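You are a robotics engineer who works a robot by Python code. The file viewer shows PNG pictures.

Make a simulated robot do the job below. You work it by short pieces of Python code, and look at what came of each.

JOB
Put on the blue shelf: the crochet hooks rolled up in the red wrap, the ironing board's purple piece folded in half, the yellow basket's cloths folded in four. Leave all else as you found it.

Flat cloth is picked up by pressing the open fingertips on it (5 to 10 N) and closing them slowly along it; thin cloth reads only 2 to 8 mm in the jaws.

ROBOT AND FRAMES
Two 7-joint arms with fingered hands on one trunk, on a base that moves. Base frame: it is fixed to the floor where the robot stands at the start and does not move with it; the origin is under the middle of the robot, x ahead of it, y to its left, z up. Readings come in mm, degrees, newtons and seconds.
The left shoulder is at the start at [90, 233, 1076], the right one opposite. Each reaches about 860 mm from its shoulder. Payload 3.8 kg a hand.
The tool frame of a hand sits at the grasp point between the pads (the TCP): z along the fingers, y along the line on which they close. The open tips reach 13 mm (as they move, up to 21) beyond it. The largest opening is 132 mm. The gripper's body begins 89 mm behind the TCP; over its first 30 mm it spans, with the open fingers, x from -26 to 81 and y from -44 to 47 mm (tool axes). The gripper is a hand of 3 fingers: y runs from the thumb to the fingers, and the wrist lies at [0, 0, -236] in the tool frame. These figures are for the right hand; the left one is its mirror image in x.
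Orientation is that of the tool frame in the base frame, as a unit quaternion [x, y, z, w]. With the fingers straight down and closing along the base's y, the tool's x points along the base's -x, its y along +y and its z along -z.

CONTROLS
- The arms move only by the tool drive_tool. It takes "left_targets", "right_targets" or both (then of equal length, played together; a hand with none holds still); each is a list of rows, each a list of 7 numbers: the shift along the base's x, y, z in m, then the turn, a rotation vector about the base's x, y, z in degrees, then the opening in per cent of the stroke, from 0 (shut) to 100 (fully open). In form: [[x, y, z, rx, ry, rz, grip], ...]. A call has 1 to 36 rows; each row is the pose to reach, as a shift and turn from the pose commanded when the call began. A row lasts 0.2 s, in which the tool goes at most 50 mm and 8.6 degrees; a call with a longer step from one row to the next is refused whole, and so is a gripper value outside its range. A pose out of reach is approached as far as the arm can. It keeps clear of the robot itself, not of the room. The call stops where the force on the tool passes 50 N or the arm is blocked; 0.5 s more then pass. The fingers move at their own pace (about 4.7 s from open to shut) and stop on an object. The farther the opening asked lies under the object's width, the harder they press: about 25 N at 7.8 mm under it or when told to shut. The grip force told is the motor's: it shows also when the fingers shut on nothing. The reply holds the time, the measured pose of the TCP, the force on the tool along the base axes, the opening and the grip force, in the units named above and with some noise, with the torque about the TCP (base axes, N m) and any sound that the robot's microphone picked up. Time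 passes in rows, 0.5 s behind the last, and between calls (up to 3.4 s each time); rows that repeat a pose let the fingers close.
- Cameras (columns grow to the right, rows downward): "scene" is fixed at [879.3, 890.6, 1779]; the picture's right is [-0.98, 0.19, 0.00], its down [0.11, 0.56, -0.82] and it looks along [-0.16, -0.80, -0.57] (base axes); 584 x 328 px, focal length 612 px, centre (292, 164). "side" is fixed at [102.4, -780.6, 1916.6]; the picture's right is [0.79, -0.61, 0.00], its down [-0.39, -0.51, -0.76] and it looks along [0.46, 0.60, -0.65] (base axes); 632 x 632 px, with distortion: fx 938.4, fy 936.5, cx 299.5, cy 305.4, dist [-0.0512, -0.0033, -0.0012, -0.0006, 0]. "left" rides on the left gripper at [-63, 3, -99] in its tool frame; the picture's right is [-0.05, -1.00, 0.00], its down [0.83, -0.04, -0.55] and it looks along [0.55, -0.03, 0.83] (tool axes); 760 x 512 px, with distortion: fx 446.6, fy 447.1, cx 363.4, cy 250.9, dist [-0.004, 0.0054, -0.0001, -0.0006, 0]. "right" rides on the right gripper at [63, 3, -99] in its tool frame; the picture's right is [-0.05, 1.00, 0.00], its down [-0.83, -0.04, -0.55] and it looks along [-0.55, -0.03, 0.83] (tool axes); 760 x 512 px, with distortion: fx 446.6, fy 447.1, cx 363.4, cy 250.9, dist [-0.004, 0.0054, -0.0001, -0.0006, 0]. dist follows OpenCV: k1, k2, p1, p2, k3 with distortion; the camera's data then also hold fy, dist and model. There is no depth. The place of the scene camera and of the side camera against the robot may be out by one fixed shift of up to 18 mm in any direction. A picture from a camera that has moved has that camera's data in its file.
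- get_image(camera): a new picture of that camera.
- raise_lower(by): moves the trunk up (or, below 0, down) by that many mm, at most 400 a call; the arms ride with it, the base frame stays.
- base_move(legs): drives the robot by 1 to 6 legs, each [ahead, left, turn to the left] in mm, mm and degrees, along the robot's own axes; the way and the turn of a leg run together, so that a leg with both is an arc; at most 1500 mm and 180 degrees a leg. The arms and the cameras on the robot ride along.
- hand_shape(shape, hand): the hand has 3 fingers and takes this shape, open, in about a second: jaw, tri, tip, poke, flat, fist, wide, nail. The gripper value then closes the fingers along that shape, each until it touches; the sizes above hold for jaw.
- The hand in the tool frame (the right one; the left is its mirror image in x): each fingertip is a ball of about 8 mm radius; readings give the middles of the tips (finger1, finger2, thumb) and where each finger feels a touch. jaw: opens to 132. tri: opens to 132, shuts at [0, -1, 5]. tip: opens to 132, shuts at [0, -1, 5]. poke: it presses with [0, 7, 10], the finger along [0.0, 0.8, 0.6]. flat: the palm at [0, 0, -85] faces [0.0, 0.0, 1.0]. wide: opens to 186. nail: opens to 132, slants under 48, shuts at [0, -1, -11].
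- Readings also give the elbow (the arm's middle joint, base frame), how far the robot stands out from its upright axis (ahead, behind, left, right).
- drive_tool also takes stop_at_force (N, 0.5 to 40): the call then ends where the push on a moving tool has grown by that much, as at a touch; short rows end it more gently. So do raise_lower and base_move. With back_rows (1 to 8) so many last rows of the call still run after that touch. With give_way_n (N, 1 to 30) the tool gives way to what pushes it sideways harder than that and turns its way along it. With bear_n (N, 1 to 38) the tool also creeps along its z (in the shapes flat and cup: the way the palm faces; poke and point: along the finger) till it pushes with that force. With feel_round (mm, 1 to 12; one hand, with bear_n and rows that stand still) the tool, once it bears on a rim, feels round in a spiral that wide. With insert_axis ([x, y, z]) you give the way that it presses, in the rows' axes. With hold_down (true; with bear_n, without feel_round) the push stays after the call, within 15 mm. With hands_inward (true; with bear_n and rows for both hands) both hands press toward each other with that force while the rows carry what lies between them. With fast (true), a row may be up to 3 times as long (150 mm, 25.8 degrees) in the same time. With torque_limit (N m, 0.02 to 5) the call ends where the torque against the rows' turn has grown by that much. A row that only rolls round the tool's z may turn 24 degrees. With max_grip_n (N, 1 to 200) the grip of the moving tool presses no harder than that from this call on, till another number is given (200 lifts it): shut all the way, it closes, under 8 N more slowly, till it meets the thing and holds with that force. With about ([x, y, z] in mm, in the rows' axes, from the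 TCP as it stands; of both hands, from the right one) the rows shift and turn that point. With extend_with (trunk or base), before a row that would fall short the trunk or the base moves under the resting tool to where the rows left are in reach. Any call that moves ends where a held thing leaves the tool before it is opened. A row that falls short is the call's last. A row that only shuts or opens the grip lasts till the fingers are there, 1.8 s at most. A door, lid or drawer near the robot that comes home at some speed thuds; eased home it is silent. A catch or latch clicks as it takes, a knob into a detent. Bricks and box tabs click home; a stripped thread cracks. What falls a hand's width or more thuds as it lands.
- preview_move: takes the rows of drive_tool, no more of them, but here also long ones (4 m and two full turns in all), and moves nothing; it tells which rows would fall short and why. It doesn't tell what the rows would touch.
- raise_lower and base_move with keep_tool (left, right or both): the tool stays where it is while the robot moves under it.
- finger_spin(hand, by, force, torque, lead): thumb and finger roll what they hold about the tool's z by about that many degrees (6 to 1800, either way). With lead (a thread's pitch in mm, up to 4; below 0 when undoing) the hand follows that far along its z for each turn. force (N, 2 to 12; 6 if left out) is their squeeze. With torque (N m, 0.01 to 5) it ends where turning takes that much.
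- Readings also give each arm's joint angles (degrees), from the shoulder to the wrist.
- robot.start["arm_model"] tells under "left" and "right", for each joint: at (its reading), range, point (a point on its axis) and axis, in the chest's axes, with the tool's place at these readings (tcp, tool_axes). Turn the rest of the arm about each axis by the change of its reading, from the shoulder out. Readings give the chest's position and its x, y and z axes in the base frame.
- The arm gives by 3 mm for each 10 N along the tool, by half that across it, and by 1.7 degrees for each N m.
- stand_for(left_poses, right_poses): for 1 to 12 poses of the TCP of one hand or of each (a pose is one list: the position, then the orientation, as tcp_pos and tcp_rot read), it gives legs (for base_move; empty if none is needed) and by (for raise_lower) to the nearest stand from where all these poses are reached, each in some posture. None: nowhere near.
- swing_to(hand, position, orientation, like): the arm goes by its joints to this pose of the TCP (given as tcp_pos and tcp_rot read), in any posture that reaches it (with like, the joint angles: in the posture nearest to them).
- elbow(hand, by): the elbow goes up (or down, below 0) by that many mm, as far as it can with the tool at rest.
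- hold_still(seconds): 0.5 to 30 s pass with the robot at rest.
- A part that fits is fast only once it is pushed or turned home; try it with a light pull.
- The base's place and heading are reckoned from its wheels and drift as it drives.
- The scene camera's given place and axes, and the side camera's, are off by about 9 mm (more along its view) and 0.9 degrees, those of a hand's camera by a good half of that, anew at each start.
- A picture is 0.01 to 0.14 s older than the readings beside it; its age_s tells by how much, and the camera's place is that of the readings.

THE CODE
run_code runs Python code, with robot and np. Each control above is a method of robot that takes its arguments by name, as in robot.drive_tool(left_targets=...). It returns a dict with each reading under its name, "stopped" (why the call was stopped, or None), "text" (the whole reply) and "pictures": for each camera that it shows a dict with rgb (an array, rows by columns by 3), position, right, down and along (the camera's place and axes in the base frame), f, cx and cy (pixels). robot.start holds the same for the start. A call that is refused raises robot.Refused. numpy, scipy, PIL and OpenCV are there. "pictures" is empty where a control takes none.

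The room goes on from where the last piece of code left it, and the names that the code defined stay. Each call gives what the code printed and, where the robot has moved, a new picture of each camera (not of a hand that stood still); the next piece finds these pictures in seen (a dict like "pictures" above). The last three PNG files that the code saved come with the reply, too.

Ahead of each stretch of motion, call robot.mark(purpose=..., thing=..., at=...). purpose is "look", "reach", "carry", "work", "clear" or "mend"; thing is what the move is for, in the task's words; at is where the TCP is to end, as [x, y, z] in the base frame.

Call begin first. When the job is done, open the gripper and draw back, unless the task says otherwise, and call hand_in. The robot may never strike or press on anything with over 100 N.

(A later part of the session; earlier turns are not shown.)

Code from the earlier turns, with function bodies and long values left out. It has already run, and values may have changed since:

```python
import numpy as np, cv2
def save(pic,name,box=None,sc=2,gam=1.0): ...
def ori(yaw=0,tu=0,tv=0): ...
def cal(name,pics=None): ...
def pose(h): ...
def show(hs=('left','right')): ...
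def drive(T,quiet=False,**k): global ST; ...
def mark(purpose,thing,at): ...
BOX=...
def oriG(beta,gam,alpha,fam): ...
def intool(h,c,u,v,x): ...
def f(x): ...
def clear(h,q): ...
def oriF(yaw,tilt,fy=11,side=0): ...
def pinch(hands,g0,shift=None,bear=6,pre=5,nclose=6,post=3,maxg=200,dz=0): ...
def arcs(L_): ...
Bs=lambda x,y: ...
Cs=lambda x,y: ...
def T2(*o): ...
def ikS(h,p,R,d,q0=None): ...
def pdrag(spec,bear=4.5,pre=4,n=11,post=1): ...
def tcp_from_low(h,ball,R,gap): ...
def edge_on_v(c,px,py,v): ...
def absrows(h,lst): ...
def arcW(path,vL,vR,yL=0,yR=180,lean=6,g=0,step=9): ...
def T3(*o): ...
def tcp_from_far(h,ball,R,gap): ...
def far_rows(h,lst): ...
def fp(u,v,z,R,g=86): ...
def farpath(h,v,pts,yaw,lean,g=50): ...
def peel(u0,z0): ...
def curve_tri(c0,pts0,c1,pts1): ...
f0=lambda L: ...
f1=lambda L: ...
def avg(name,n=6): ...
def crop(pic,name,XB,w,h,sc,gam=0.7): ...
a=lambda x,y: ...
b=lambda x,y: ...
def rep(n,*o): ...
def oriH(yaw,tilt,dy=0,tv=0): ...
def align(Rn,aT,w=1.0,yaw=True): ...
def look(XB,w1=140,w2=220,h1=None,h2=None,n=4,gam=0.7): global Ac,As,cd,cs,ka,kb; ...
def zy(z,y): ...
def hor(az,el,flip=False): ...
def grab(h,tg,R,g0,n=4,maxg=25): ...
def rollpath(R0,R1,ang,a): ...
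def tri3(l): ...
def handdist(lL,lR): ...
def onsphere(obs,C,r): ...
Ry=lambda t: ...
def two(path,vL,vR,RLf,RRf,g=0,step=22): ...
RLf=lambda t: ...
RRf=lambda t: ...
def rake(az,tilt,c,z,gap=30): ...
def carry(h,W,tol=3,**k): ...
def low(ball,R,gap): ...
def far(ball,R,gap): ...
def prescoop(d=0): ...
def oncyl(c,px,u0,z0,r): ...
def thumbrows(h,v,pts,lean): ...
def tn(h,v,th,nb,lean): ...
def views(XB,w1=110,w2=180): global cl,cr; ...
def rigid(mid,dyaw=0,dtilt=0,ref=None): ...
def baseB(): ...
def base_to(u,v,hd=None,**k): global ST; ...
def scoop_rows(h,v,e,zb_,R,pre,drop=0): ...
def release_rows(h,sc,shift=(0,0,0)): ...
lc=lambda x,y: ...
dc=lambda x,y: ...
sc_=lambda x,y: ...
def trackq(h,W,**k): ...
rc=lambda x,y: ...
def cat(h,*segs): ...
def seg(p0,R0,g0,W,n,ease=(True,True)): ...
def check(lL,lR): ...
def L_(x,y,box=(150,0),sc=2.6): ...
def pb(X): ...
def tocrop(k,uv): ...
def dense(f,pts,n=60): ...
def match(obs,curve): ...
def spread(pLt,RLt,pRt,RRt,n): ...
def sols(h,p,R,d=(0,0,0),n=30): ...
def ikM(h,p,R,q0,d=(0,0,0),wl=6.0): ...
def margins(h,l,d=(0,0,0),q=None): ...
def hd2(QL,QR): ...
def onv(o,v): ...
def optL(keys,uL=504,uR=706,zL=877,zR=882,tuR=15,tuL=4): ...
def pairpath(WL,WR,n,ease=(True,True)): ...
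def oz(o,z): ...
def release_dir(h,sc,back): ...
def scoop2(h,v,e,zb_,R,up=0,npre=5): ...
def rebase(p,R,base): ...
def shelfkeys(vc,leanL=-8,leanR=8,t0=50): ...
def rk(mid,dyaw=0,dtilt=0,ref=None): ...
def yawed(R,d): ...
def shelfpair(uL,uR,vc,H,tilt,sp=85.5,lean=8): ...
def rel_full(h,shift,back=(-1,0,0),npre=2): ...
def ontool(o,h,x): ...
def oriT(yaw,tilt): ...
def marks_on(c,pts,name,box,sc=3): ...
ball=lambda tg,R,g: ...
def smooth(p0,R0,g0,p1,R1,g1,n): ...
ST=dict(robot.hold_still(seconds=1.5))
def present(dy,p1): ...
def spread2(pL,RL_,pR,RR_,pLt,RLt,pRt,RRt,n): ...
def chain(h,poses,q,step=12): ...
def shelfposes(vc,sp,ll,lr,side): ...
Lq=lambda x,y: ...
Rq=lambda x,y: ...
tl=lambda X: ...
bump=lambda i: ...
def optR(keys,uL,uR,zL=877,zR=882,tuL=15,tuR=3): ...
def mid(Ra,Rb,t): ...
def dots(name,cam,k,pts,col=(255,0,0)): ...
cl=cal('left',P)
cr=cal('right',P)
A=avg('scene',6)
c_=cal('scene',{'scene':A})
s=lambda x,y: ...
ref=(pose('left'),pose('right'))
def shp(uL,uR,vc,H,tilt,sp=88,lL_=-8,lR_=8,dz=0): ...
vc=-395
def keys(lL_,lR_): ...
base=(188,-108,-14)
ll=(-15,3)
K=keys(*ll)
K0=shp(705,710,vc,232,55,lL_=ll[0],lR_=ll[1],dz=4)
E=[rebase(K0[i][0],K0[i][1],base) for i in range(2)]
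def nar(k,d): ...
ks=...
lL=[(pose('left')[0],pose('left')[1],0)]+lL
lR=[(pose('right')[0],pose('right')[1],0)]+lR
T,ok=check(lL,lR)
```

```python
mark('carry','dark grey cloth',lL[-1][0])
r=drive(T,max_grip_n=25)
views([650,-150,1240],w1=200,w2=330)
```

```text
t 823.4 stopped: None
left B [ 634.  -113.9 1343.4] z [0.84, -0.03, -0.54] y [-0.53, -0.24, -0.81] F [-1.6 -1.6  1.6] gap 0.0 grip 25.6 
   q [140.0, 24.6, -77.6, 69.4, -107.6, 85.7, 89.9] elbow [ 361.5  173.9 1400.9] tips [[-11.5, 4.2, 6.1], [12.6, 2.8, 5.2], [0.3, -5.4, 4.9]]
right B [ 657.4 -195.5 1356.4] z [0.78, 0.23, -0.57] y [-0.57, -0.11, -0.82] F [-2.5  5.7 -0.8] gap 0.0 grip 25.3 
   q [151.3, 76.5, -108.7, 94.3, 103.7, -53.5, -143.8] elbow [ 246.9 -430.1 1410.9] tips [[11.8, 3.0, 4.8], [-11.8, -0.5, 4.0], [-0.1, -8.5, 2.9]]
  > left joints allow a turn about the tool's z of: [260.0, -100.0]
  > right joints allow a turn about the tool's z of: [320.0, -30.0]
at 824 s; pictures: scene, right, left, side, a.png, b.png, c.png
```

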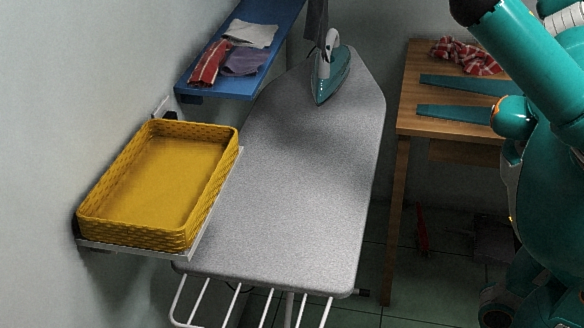

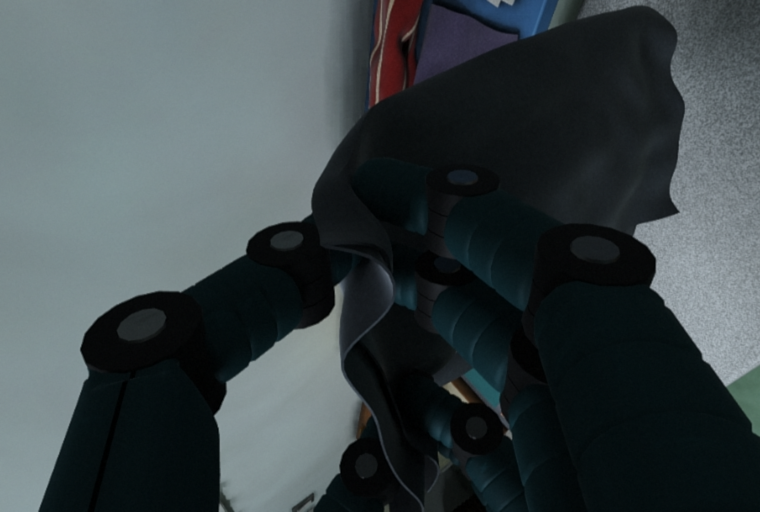

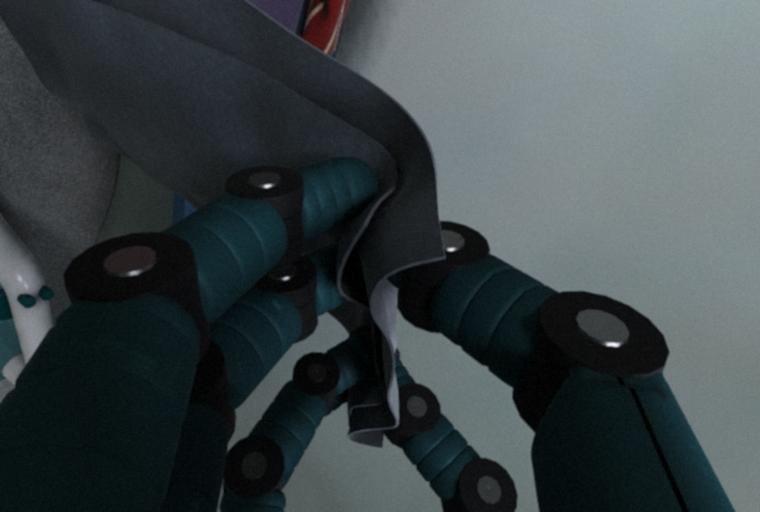

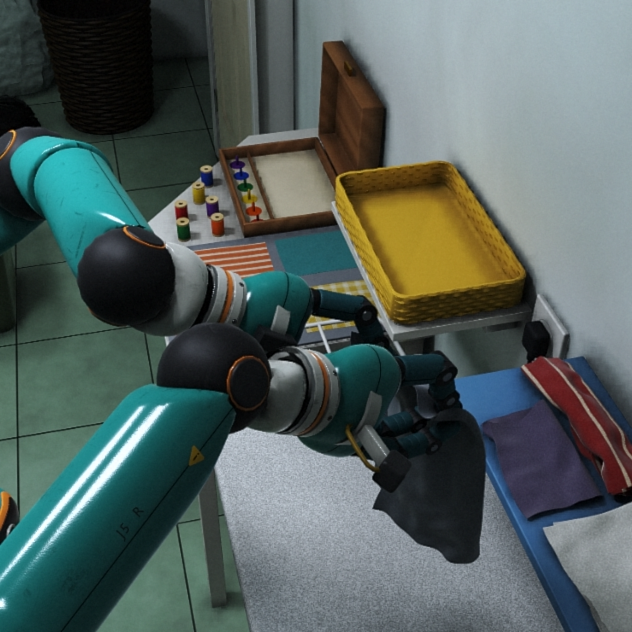

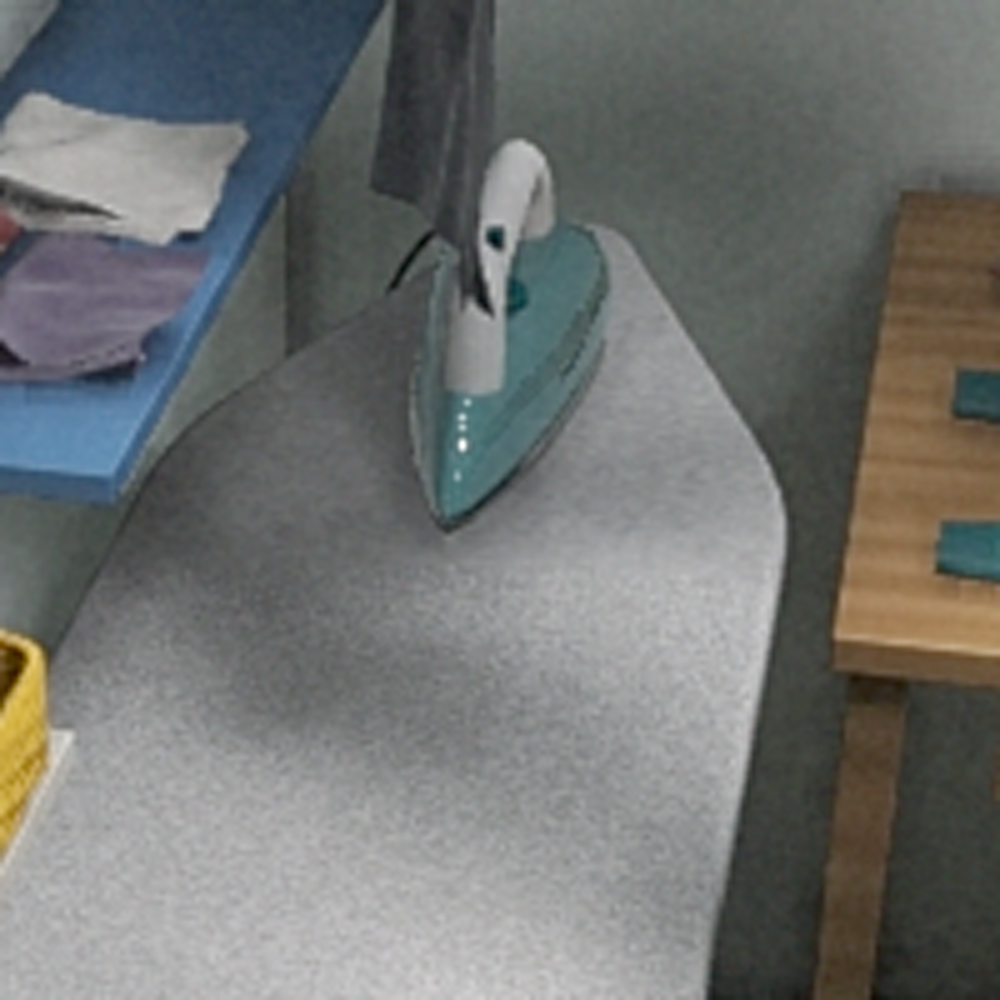

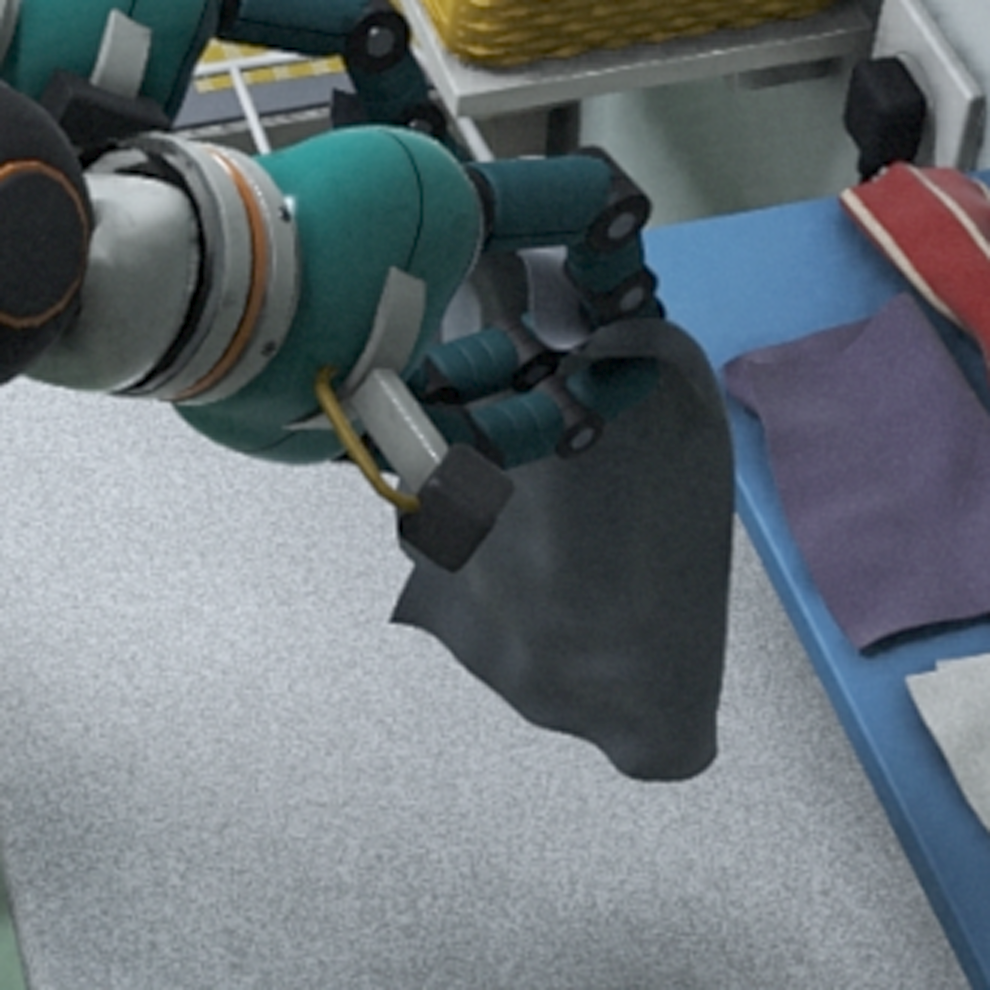

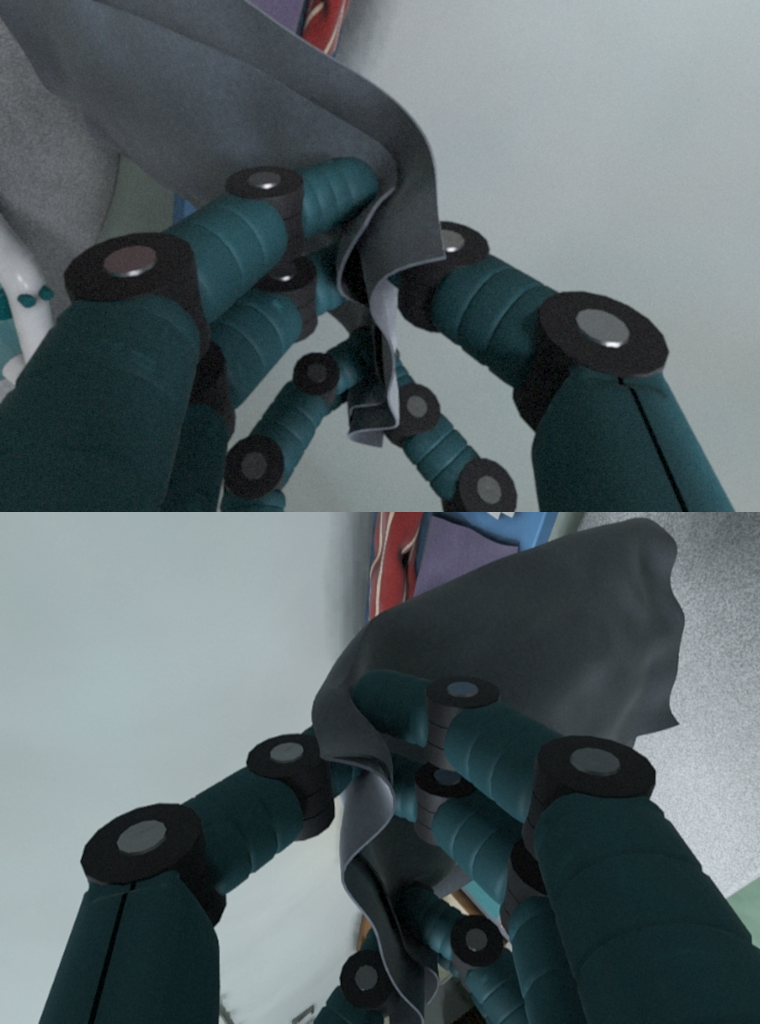

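```python
print('free corner',T3((cr,679,212),b(390,622)),T3(b(390,622),a(492,315)),T3((cr,679,212),b(390,622),a(492,315)))
print('fold corner',T3((cr,660,15),b(700,775)),T3(b(700,775),a(372,188)),T3(b(650,780),a(420,208)),T3((cr,677,35),b(630,775)))
look(np.array([655,-150,1150]),w1=70,w2=170,n=6,gam=0.5)
```

```text
free corner (array([ 634.4, -111.9, 1141.7]), [1.9, 1.9]) (array([ 639.5, -101.7, 1130.9]), [3.2, 3.2]) (array([ 638.9, -103.7, 1130. ]), [2.6, 3.1, 4.0])
fold corner (array([ 699.8, -203.3, 1156.8]), [6.6, 6.6]) (array([ 714.6, -194.4, 1146.7]), [3.7, 3.7]) (array([ 694.7, -190.5, 1141.9]), [1.4, 1.4]) (array([ 680.7, -201.4, 1164.3]), [2.0, 2.0])
at 824 s; pictures: a.png, b.png
```

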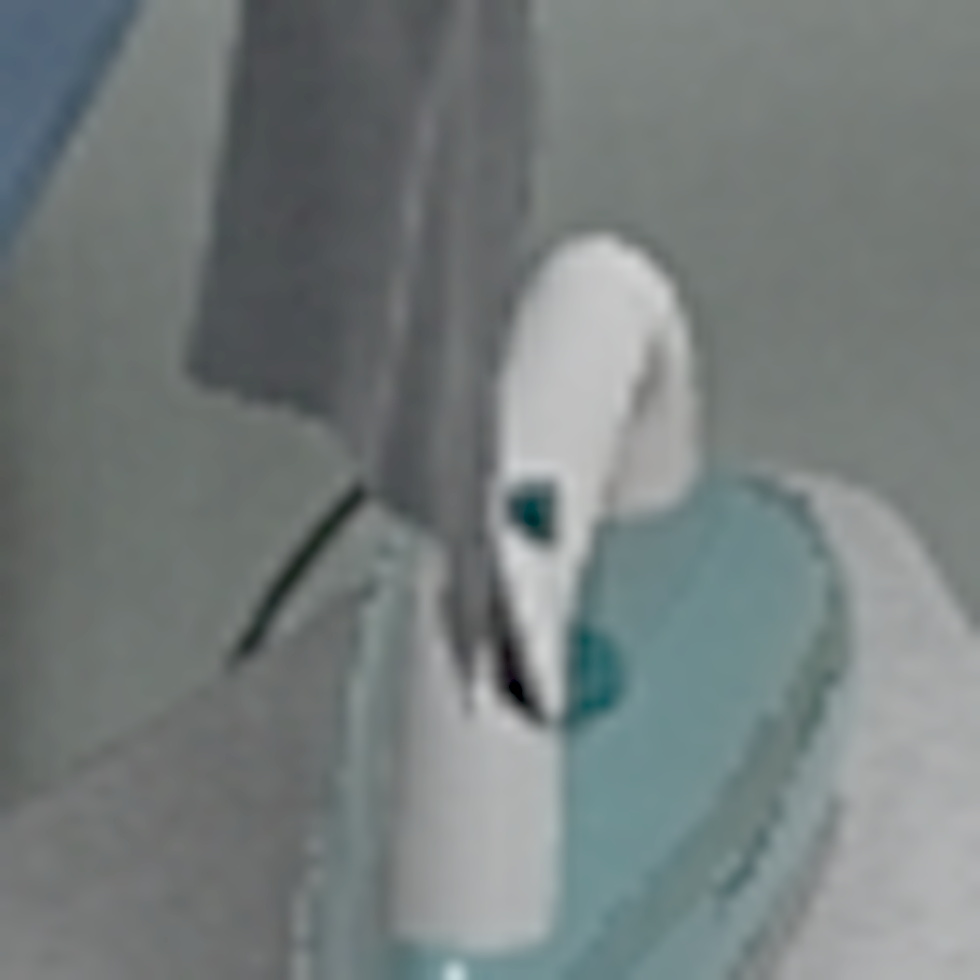

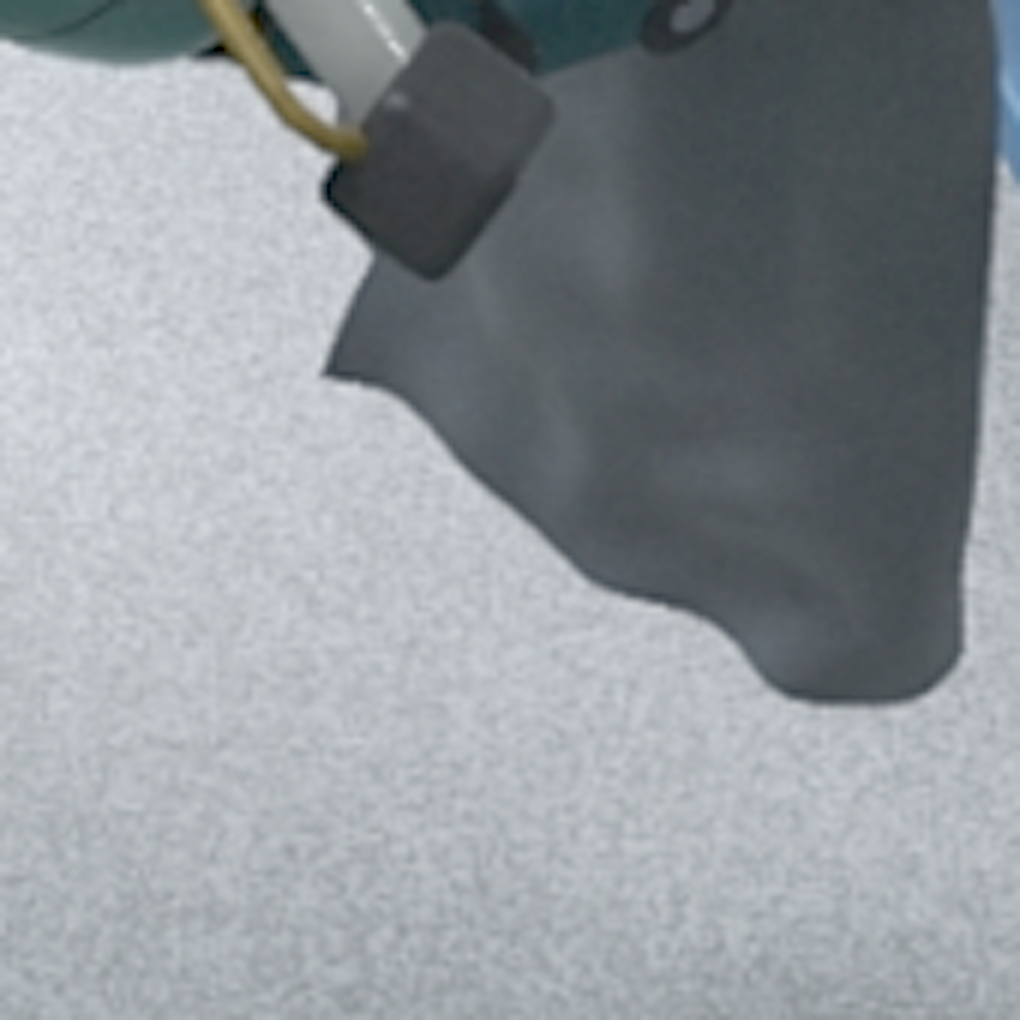

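```python
mark('carry','dark grey cloth',K0[0][0])
base_to(*base)
show(['left','right'])
views([760,-390,1180],w1=120,w2=260)
```

```text
base [ 195.1 -105.1  -13.9] None
t 826.2 stopped: None
left B [ 708.2 -353.5 1343.6] z [0.81, -0.22, -0.54] y [-0.57, -0.12, -0.81] F [-1.5 -1.8  1.4] gap 0.0 grip 24.9 
   q [140.0, 24.6, -77.6, 69.4, -107.6, 85.7, 89.9] elbow [ 508.1  -10.6 1400.9] tips [[-11.5, 4.2, 6.1], [12.6, 2.8, 5.2], [0.3, -5.4, 4.9]]
right B [ 713.  -438.3 1355.9] z [0.82, 0.05, -0.57] y [-0.58, 0.02, -0.82] F [-2.   6.8 -0.3] gap 0.0 grip 24.9 
   q [151.3, 76.4, -108.7, 94.2, 103.7, -53.5, -143.8] elbow [ 258.9 -572.2 1411. ] tips [[11.8, 3.0, 4.8], [-11.8, -0.5, 4.0], [-0.1, -8.5, 2.9]]
at 827 s; pictures: scene, right, left, side, a.png, b.png, c.png
```

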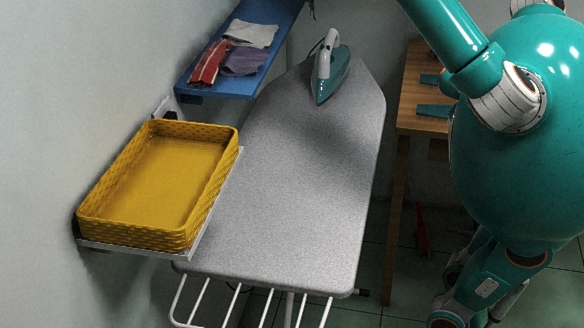

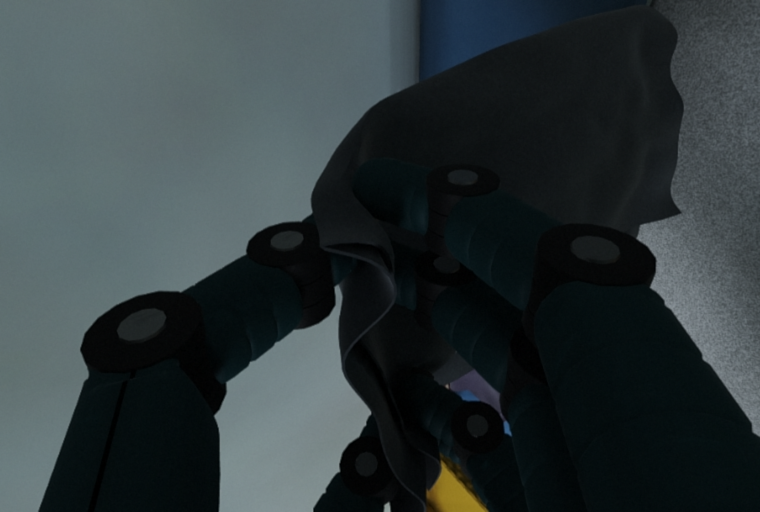

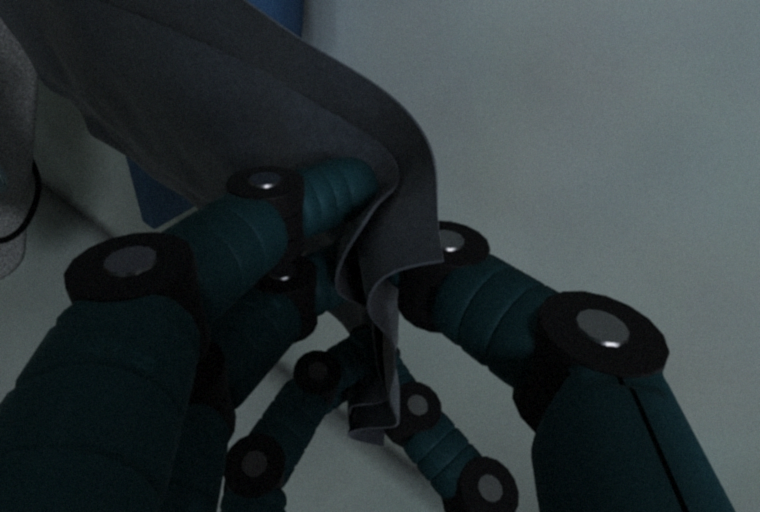

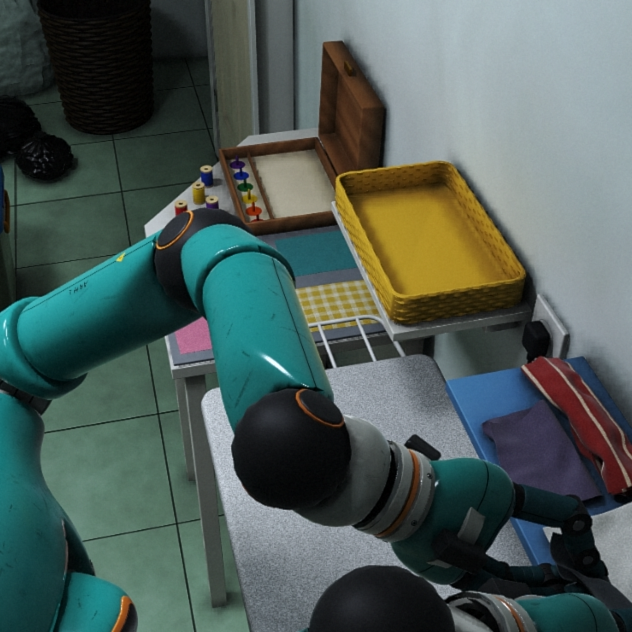

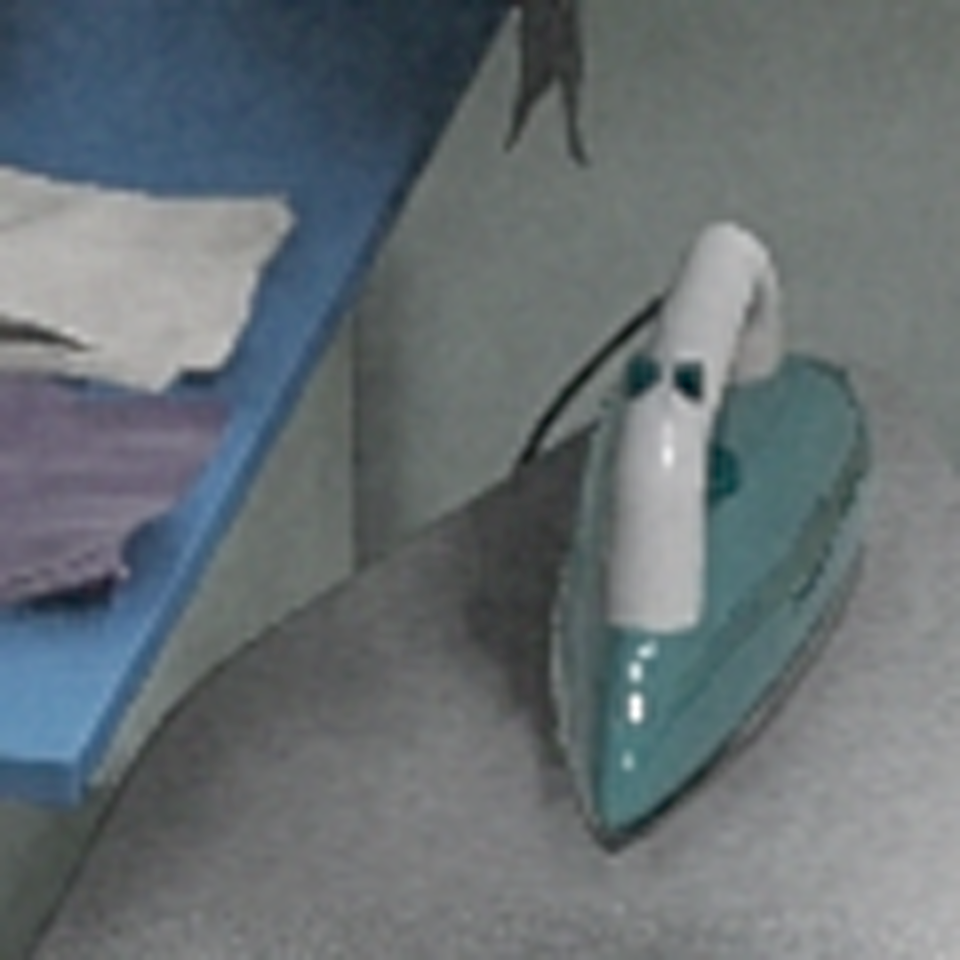

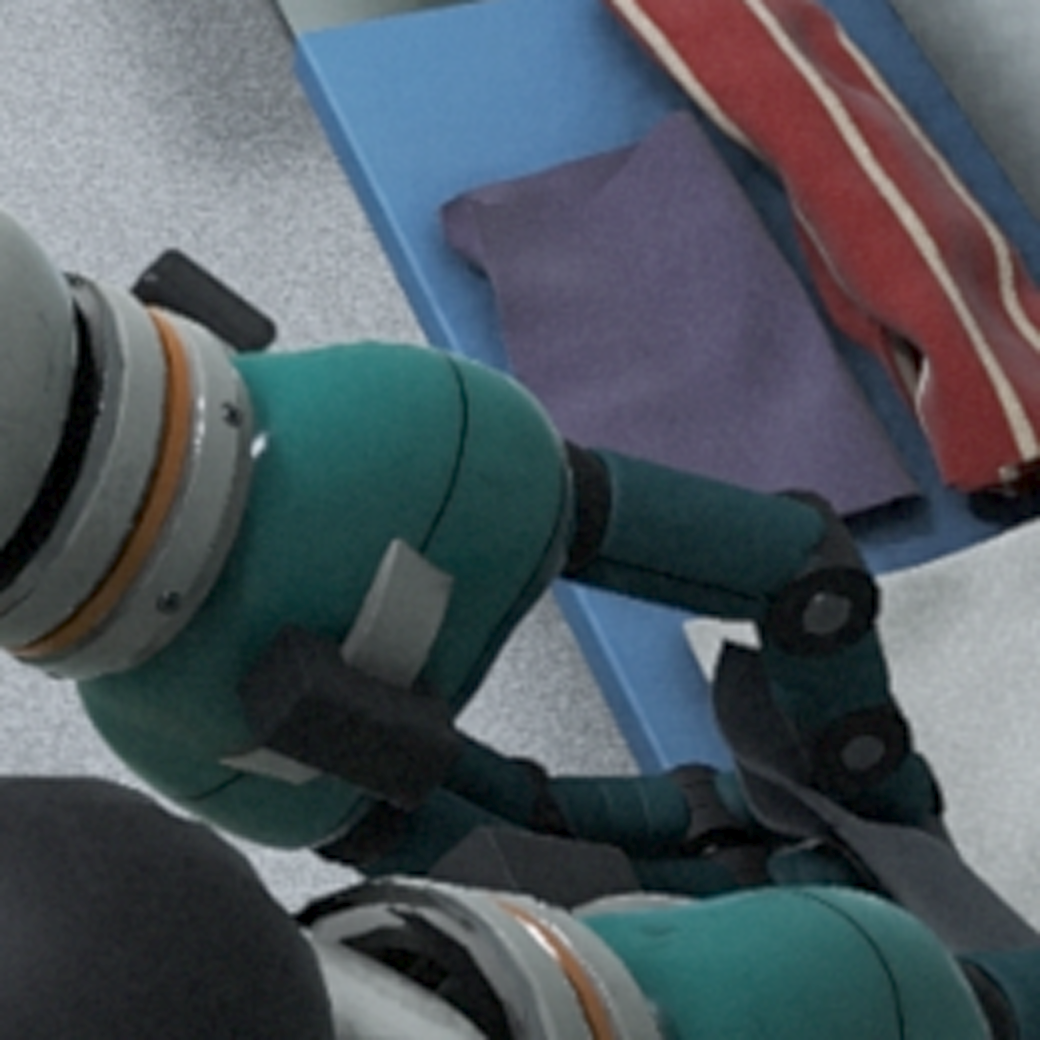

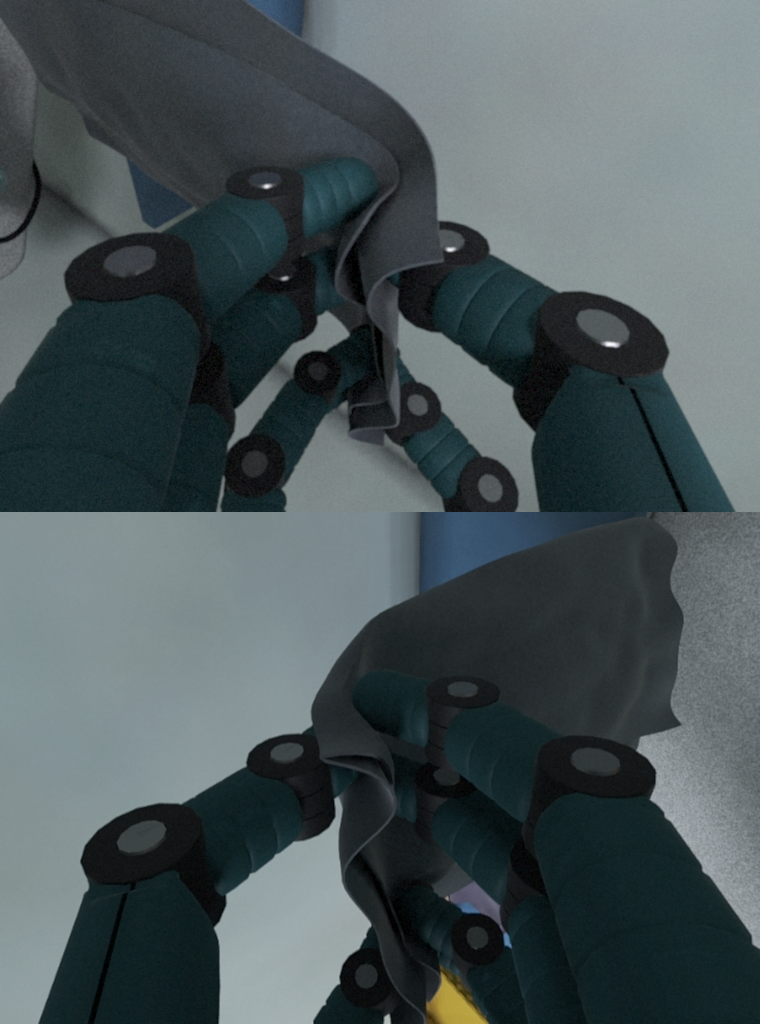

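```python
print('low-layer corner',T3((cr,681,212),a(587,163)))
for z in (1130,1135): print('top-layer corner',oz(a(505,152),z),'low',oz(a(587,163),z))
print('light edge',[oz(a(*p),1127) for p in [(0,170),(70,182),(140,197),(280,200),(295,215)]])
print('shelf edge',[oz(a(*p),1123) for p in [(80,762),(340,280),(505,5)]])
print('shelf far corner L',oz((cl,143,221),1114),oz((cl,127,160),1114))
print('wall R',oz((cr,420,5),1122),oz((cr,420,75),1122),'edge R',oz((cr,652,3),1122))
print('wall L',oz((cl,305,5),1114),oz((cl,303,33),1114))
```

```text
low-layer corner (array([ 713.9, -346.3, 1130.8]), [2.2, 2.2])
top-layer corner [ 745.2 -353.4 1130. ] low [ 716.5 -349.6 1130. ]
top-layer corner [ 742.8 -341.4 1135. ] low [ 714.4 -337.6 1135. ]
light edge [array([ 909. , -311.5, 1127. ]), array([ 883.3, -306.3, 1127. ]), array([ 857.3, -298.8, 1127. ]), array([ 811.4, -305.7, 1127. ]), array([ 803.7, -294.6, 1127. ])]
shelf edge [array([ 778.3,   66.8, 1123. ]), array([ 779.8, -255.7, 1123. ]), array([ 775. , -504.3, 1123. ])]
shelf far corner L [ 769.7 -545.  1114. ] [ 770.  -485.2 1114. ]
wall R [ 955.9 -437.3 1122. ] [ 955.7 -379.5 1122. ] edge R [ 766.1 -452.5 1122. ]
wall L [ 957.5 -413.6 1114. ] [ 957.1 -437.  1114. ]
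at 827 s; pictures: none, as the robot has not moved
```

```python
vc=-398
def sk(u,H,t,sp=81,dz=-7,du=5): return shp(u,u+du,vc,H,t,sp=sp,lL_=ll[0],lR_=ll[1],dz=dz)
ks=[sk(722,211,55,dz=-3),sk(762,203.5,55),sk(800,202.5,56),sk(828,200.5,56)]
lL,lR=pairpath([k[0] for k in ks],[k[1] for k in ks],13)
T,ok=check(lL,lR);print(ok)
# reach of the farthest key
far=[sk(880,160,58),sk(918,138,59),sk(905,110,55),sk(872,82,48),sk(840,49,44),sk(822,26,40)]
for i,h in enumerate(('left','right')): print(h,chain(h,[pose(h)]+[k[i][:2] for k in ks+far],ST[h+'_joint angles']))
```

```text
left 13 step 12 turn 0.3 clear ((114, 'fing', 'wall', 12), 0.0)
right 13 step 12 turn 0.3 clear ((113, 'fing', 'wall', 12), 0.0)
hands 42 [ 133.   19.  -80.   46. -111.   72.   75.] [ 138.   60. -107.   72.  107.  -45. -152.]
every row is in reach
True
left (14, np.float64(0.2), array([ 119.,   20.,  -81.,   57., -107.,   70.,   81.]))
right (13, np.float64(0.0), array([ 114.,   59.,  -89.,   76.,   94.,  -55., -149.]))
at 827 s; pictures: scene, side
```

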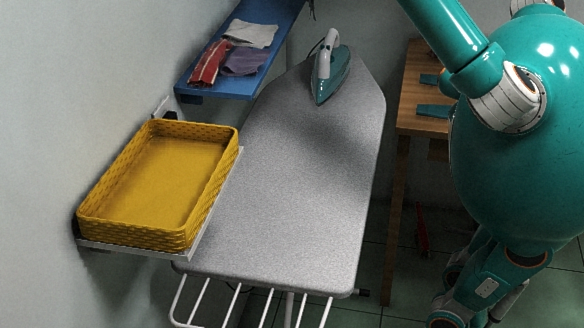

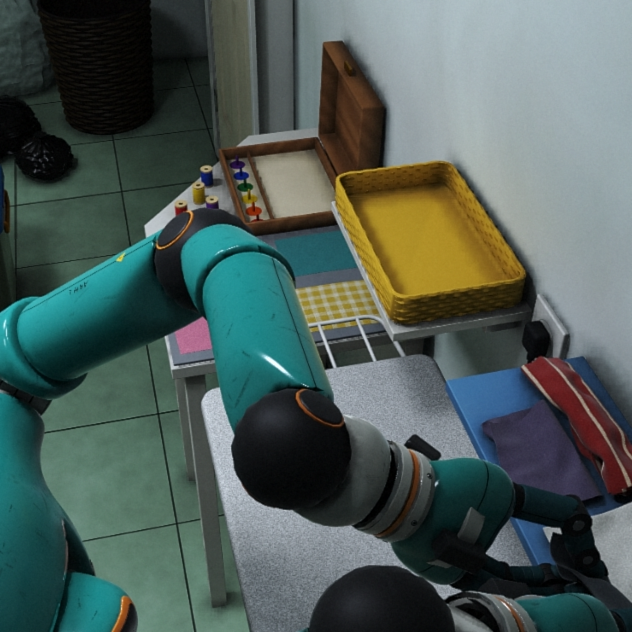

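```python
mark('carry','dark grey cloth',lL[-1][0])
r=drive(T)
views([810,-370,1140],w1=90,w2=260)
```

```text
t 830.2 stopped: None
left B [ 827.8 -356.1 1318.4] z [0.82, -0.22, -0.53] y [-0.56, -0.12, -0.82] F [-3.2  3.4  0.8] gap 0.0 grip 25.1 
   q [132.9, 18.6, -80.1, 46.1, -110.9, 72.8, 74.4] elbow [ 527.8  -40.3 1355. ] tips [[-11.5, 4.2, 6.1], [12.6, 2.8, 5.2], [0.3, -5.4, 4.9]]
right B [ 832.6 -438.2 1320.2] z [0.83, 0.05, -0.56] y [-0.56, 0.02, -0.83] F [-0.4  1.  -0.1] gap 0.0 grip 25.0 
   q [136.8, 60.5, -105.2, 71.5, 105.7, -45.7, -152.5] elbow [ 355.  -530.1 1389.9] tips [[11.8, 3.0, 4.8], [-11.8, -0.5, 4.0], [-0.1, -8.5, 2.9]]
  > left joints allow a turn about the tool's z of: [240.0, -100.0]
  > right joints allow a turn about the tool's z of: [340.0, -20.0]
at 831 s; pictures: scene, right, left, side, a.png, b.png, c.png
```

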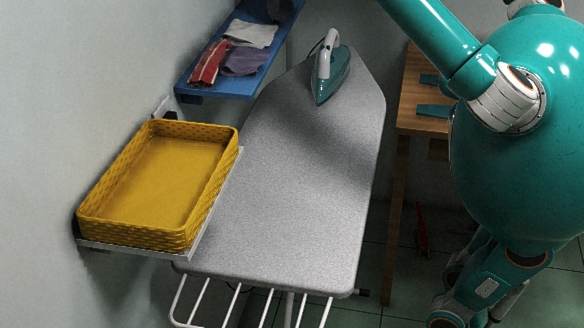

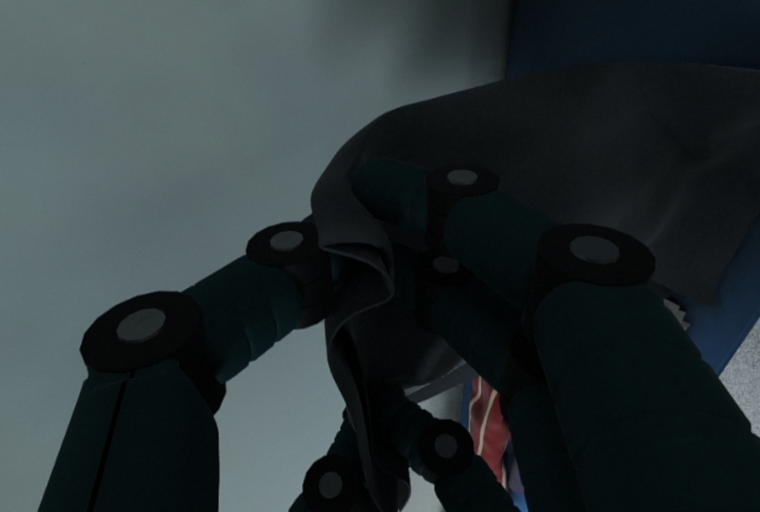

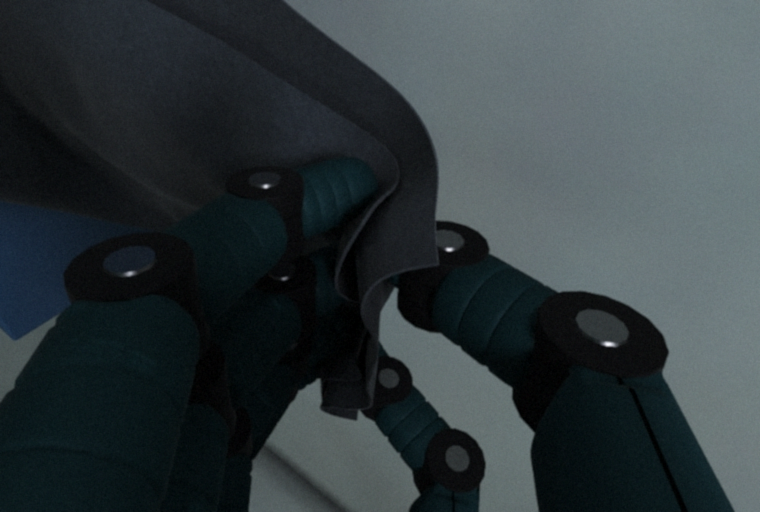

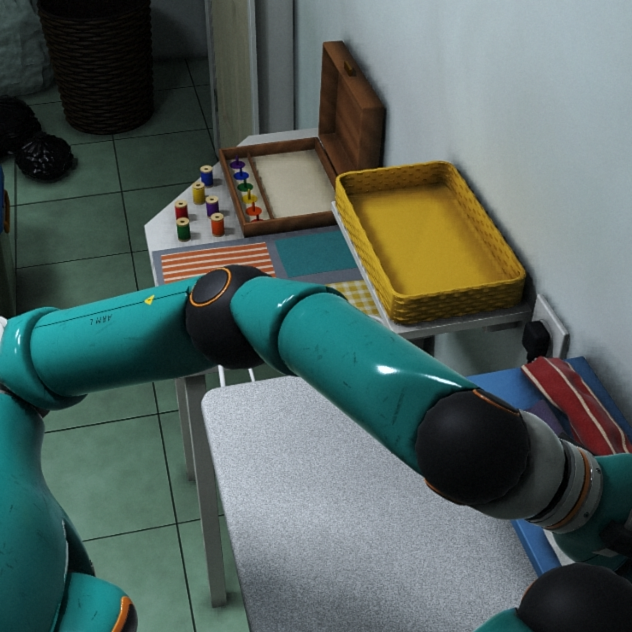

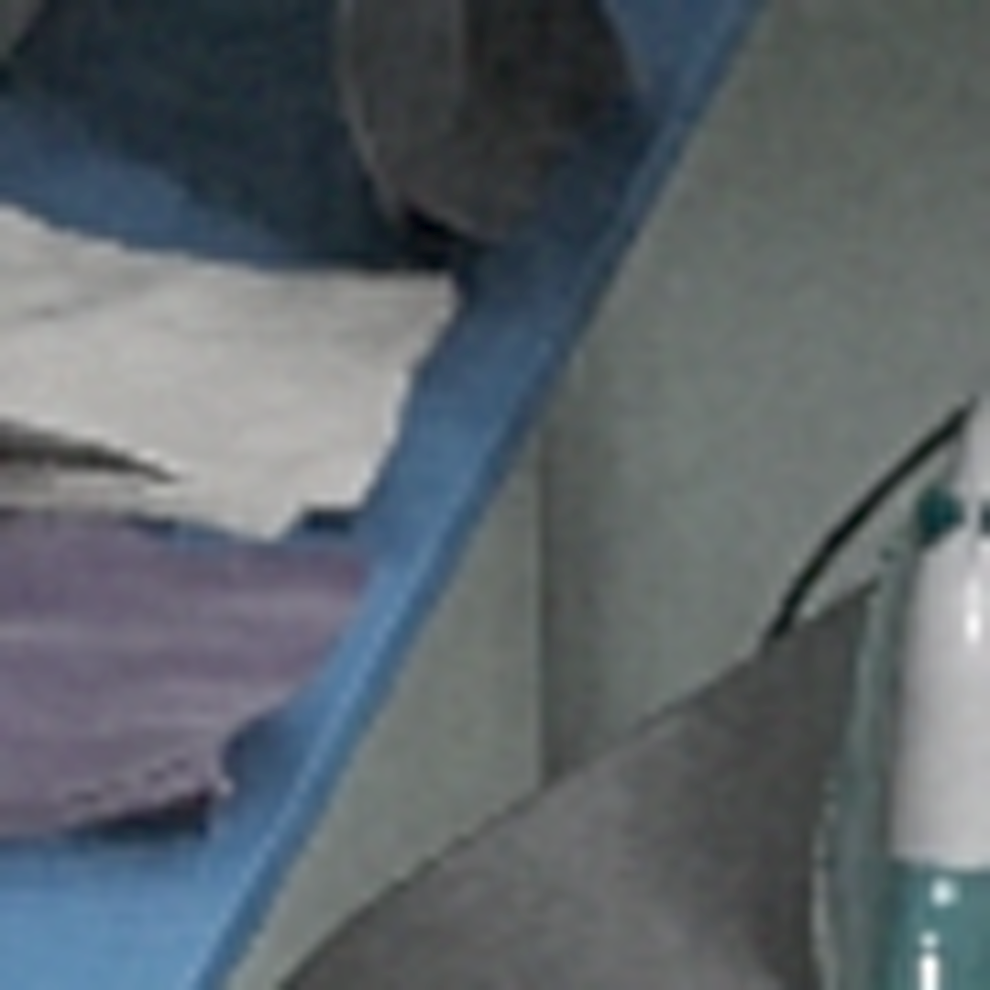

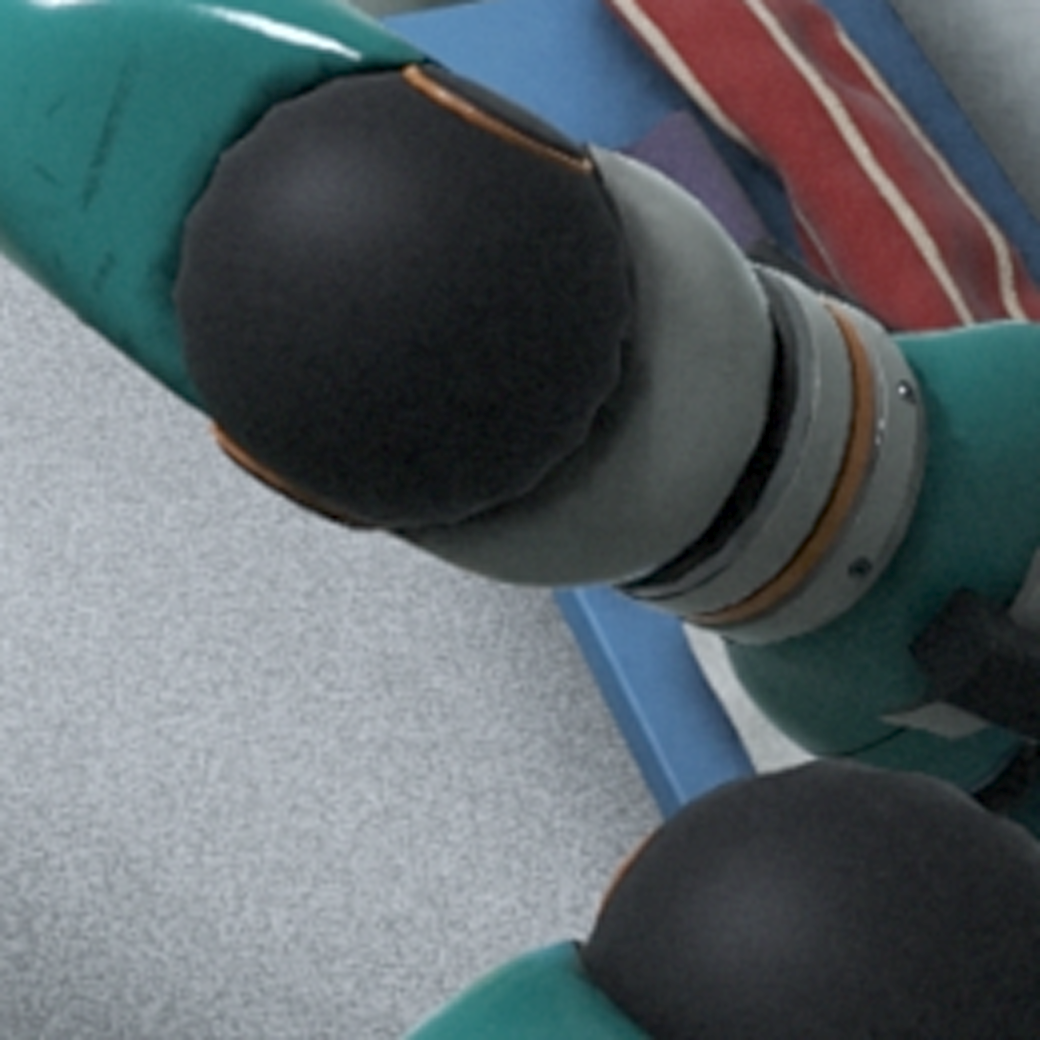

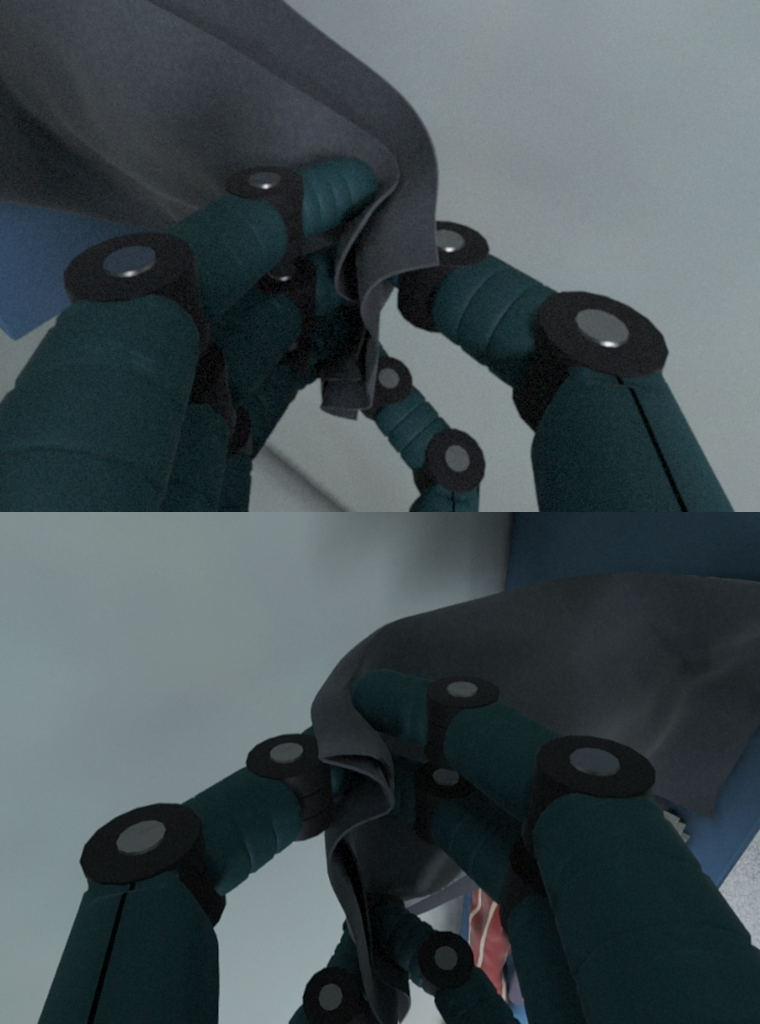

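```python
look(np.array([820,-385,1135]),w1=60,h1=40,w2=100,n=10,gam=0.45)
P={'right':avg('right',5)};cr=cal('right',P)
save(P['right'],'b.png',box=(480,20,760,400),sc=3,gam=0.4)
print('R free corner',oz((cr,716,303),1126),'end',oz((cr,735,245),1126),oz((cr,758,210),1126),'shelf edge',oz((cr,720,375),1122),oz((cr,759,322),1122))
print('light corner',oz((cr,688,325),1127),oz((cr,668,296),1127))
```

```text
R free corner [ 794.4 -323.9 1126. ] end [ 799. -360. 1126.] [ 797.5 -381.  1126. ] shelf edge [ 777.2 -277.1 1122. ] [ 775.6 -322.  1122. ]
light corner [ 800.8 -302.4 1127. ] [ 815.8 -314.2 1127. ]
at 831 s; pictures: a.png, b.png
```

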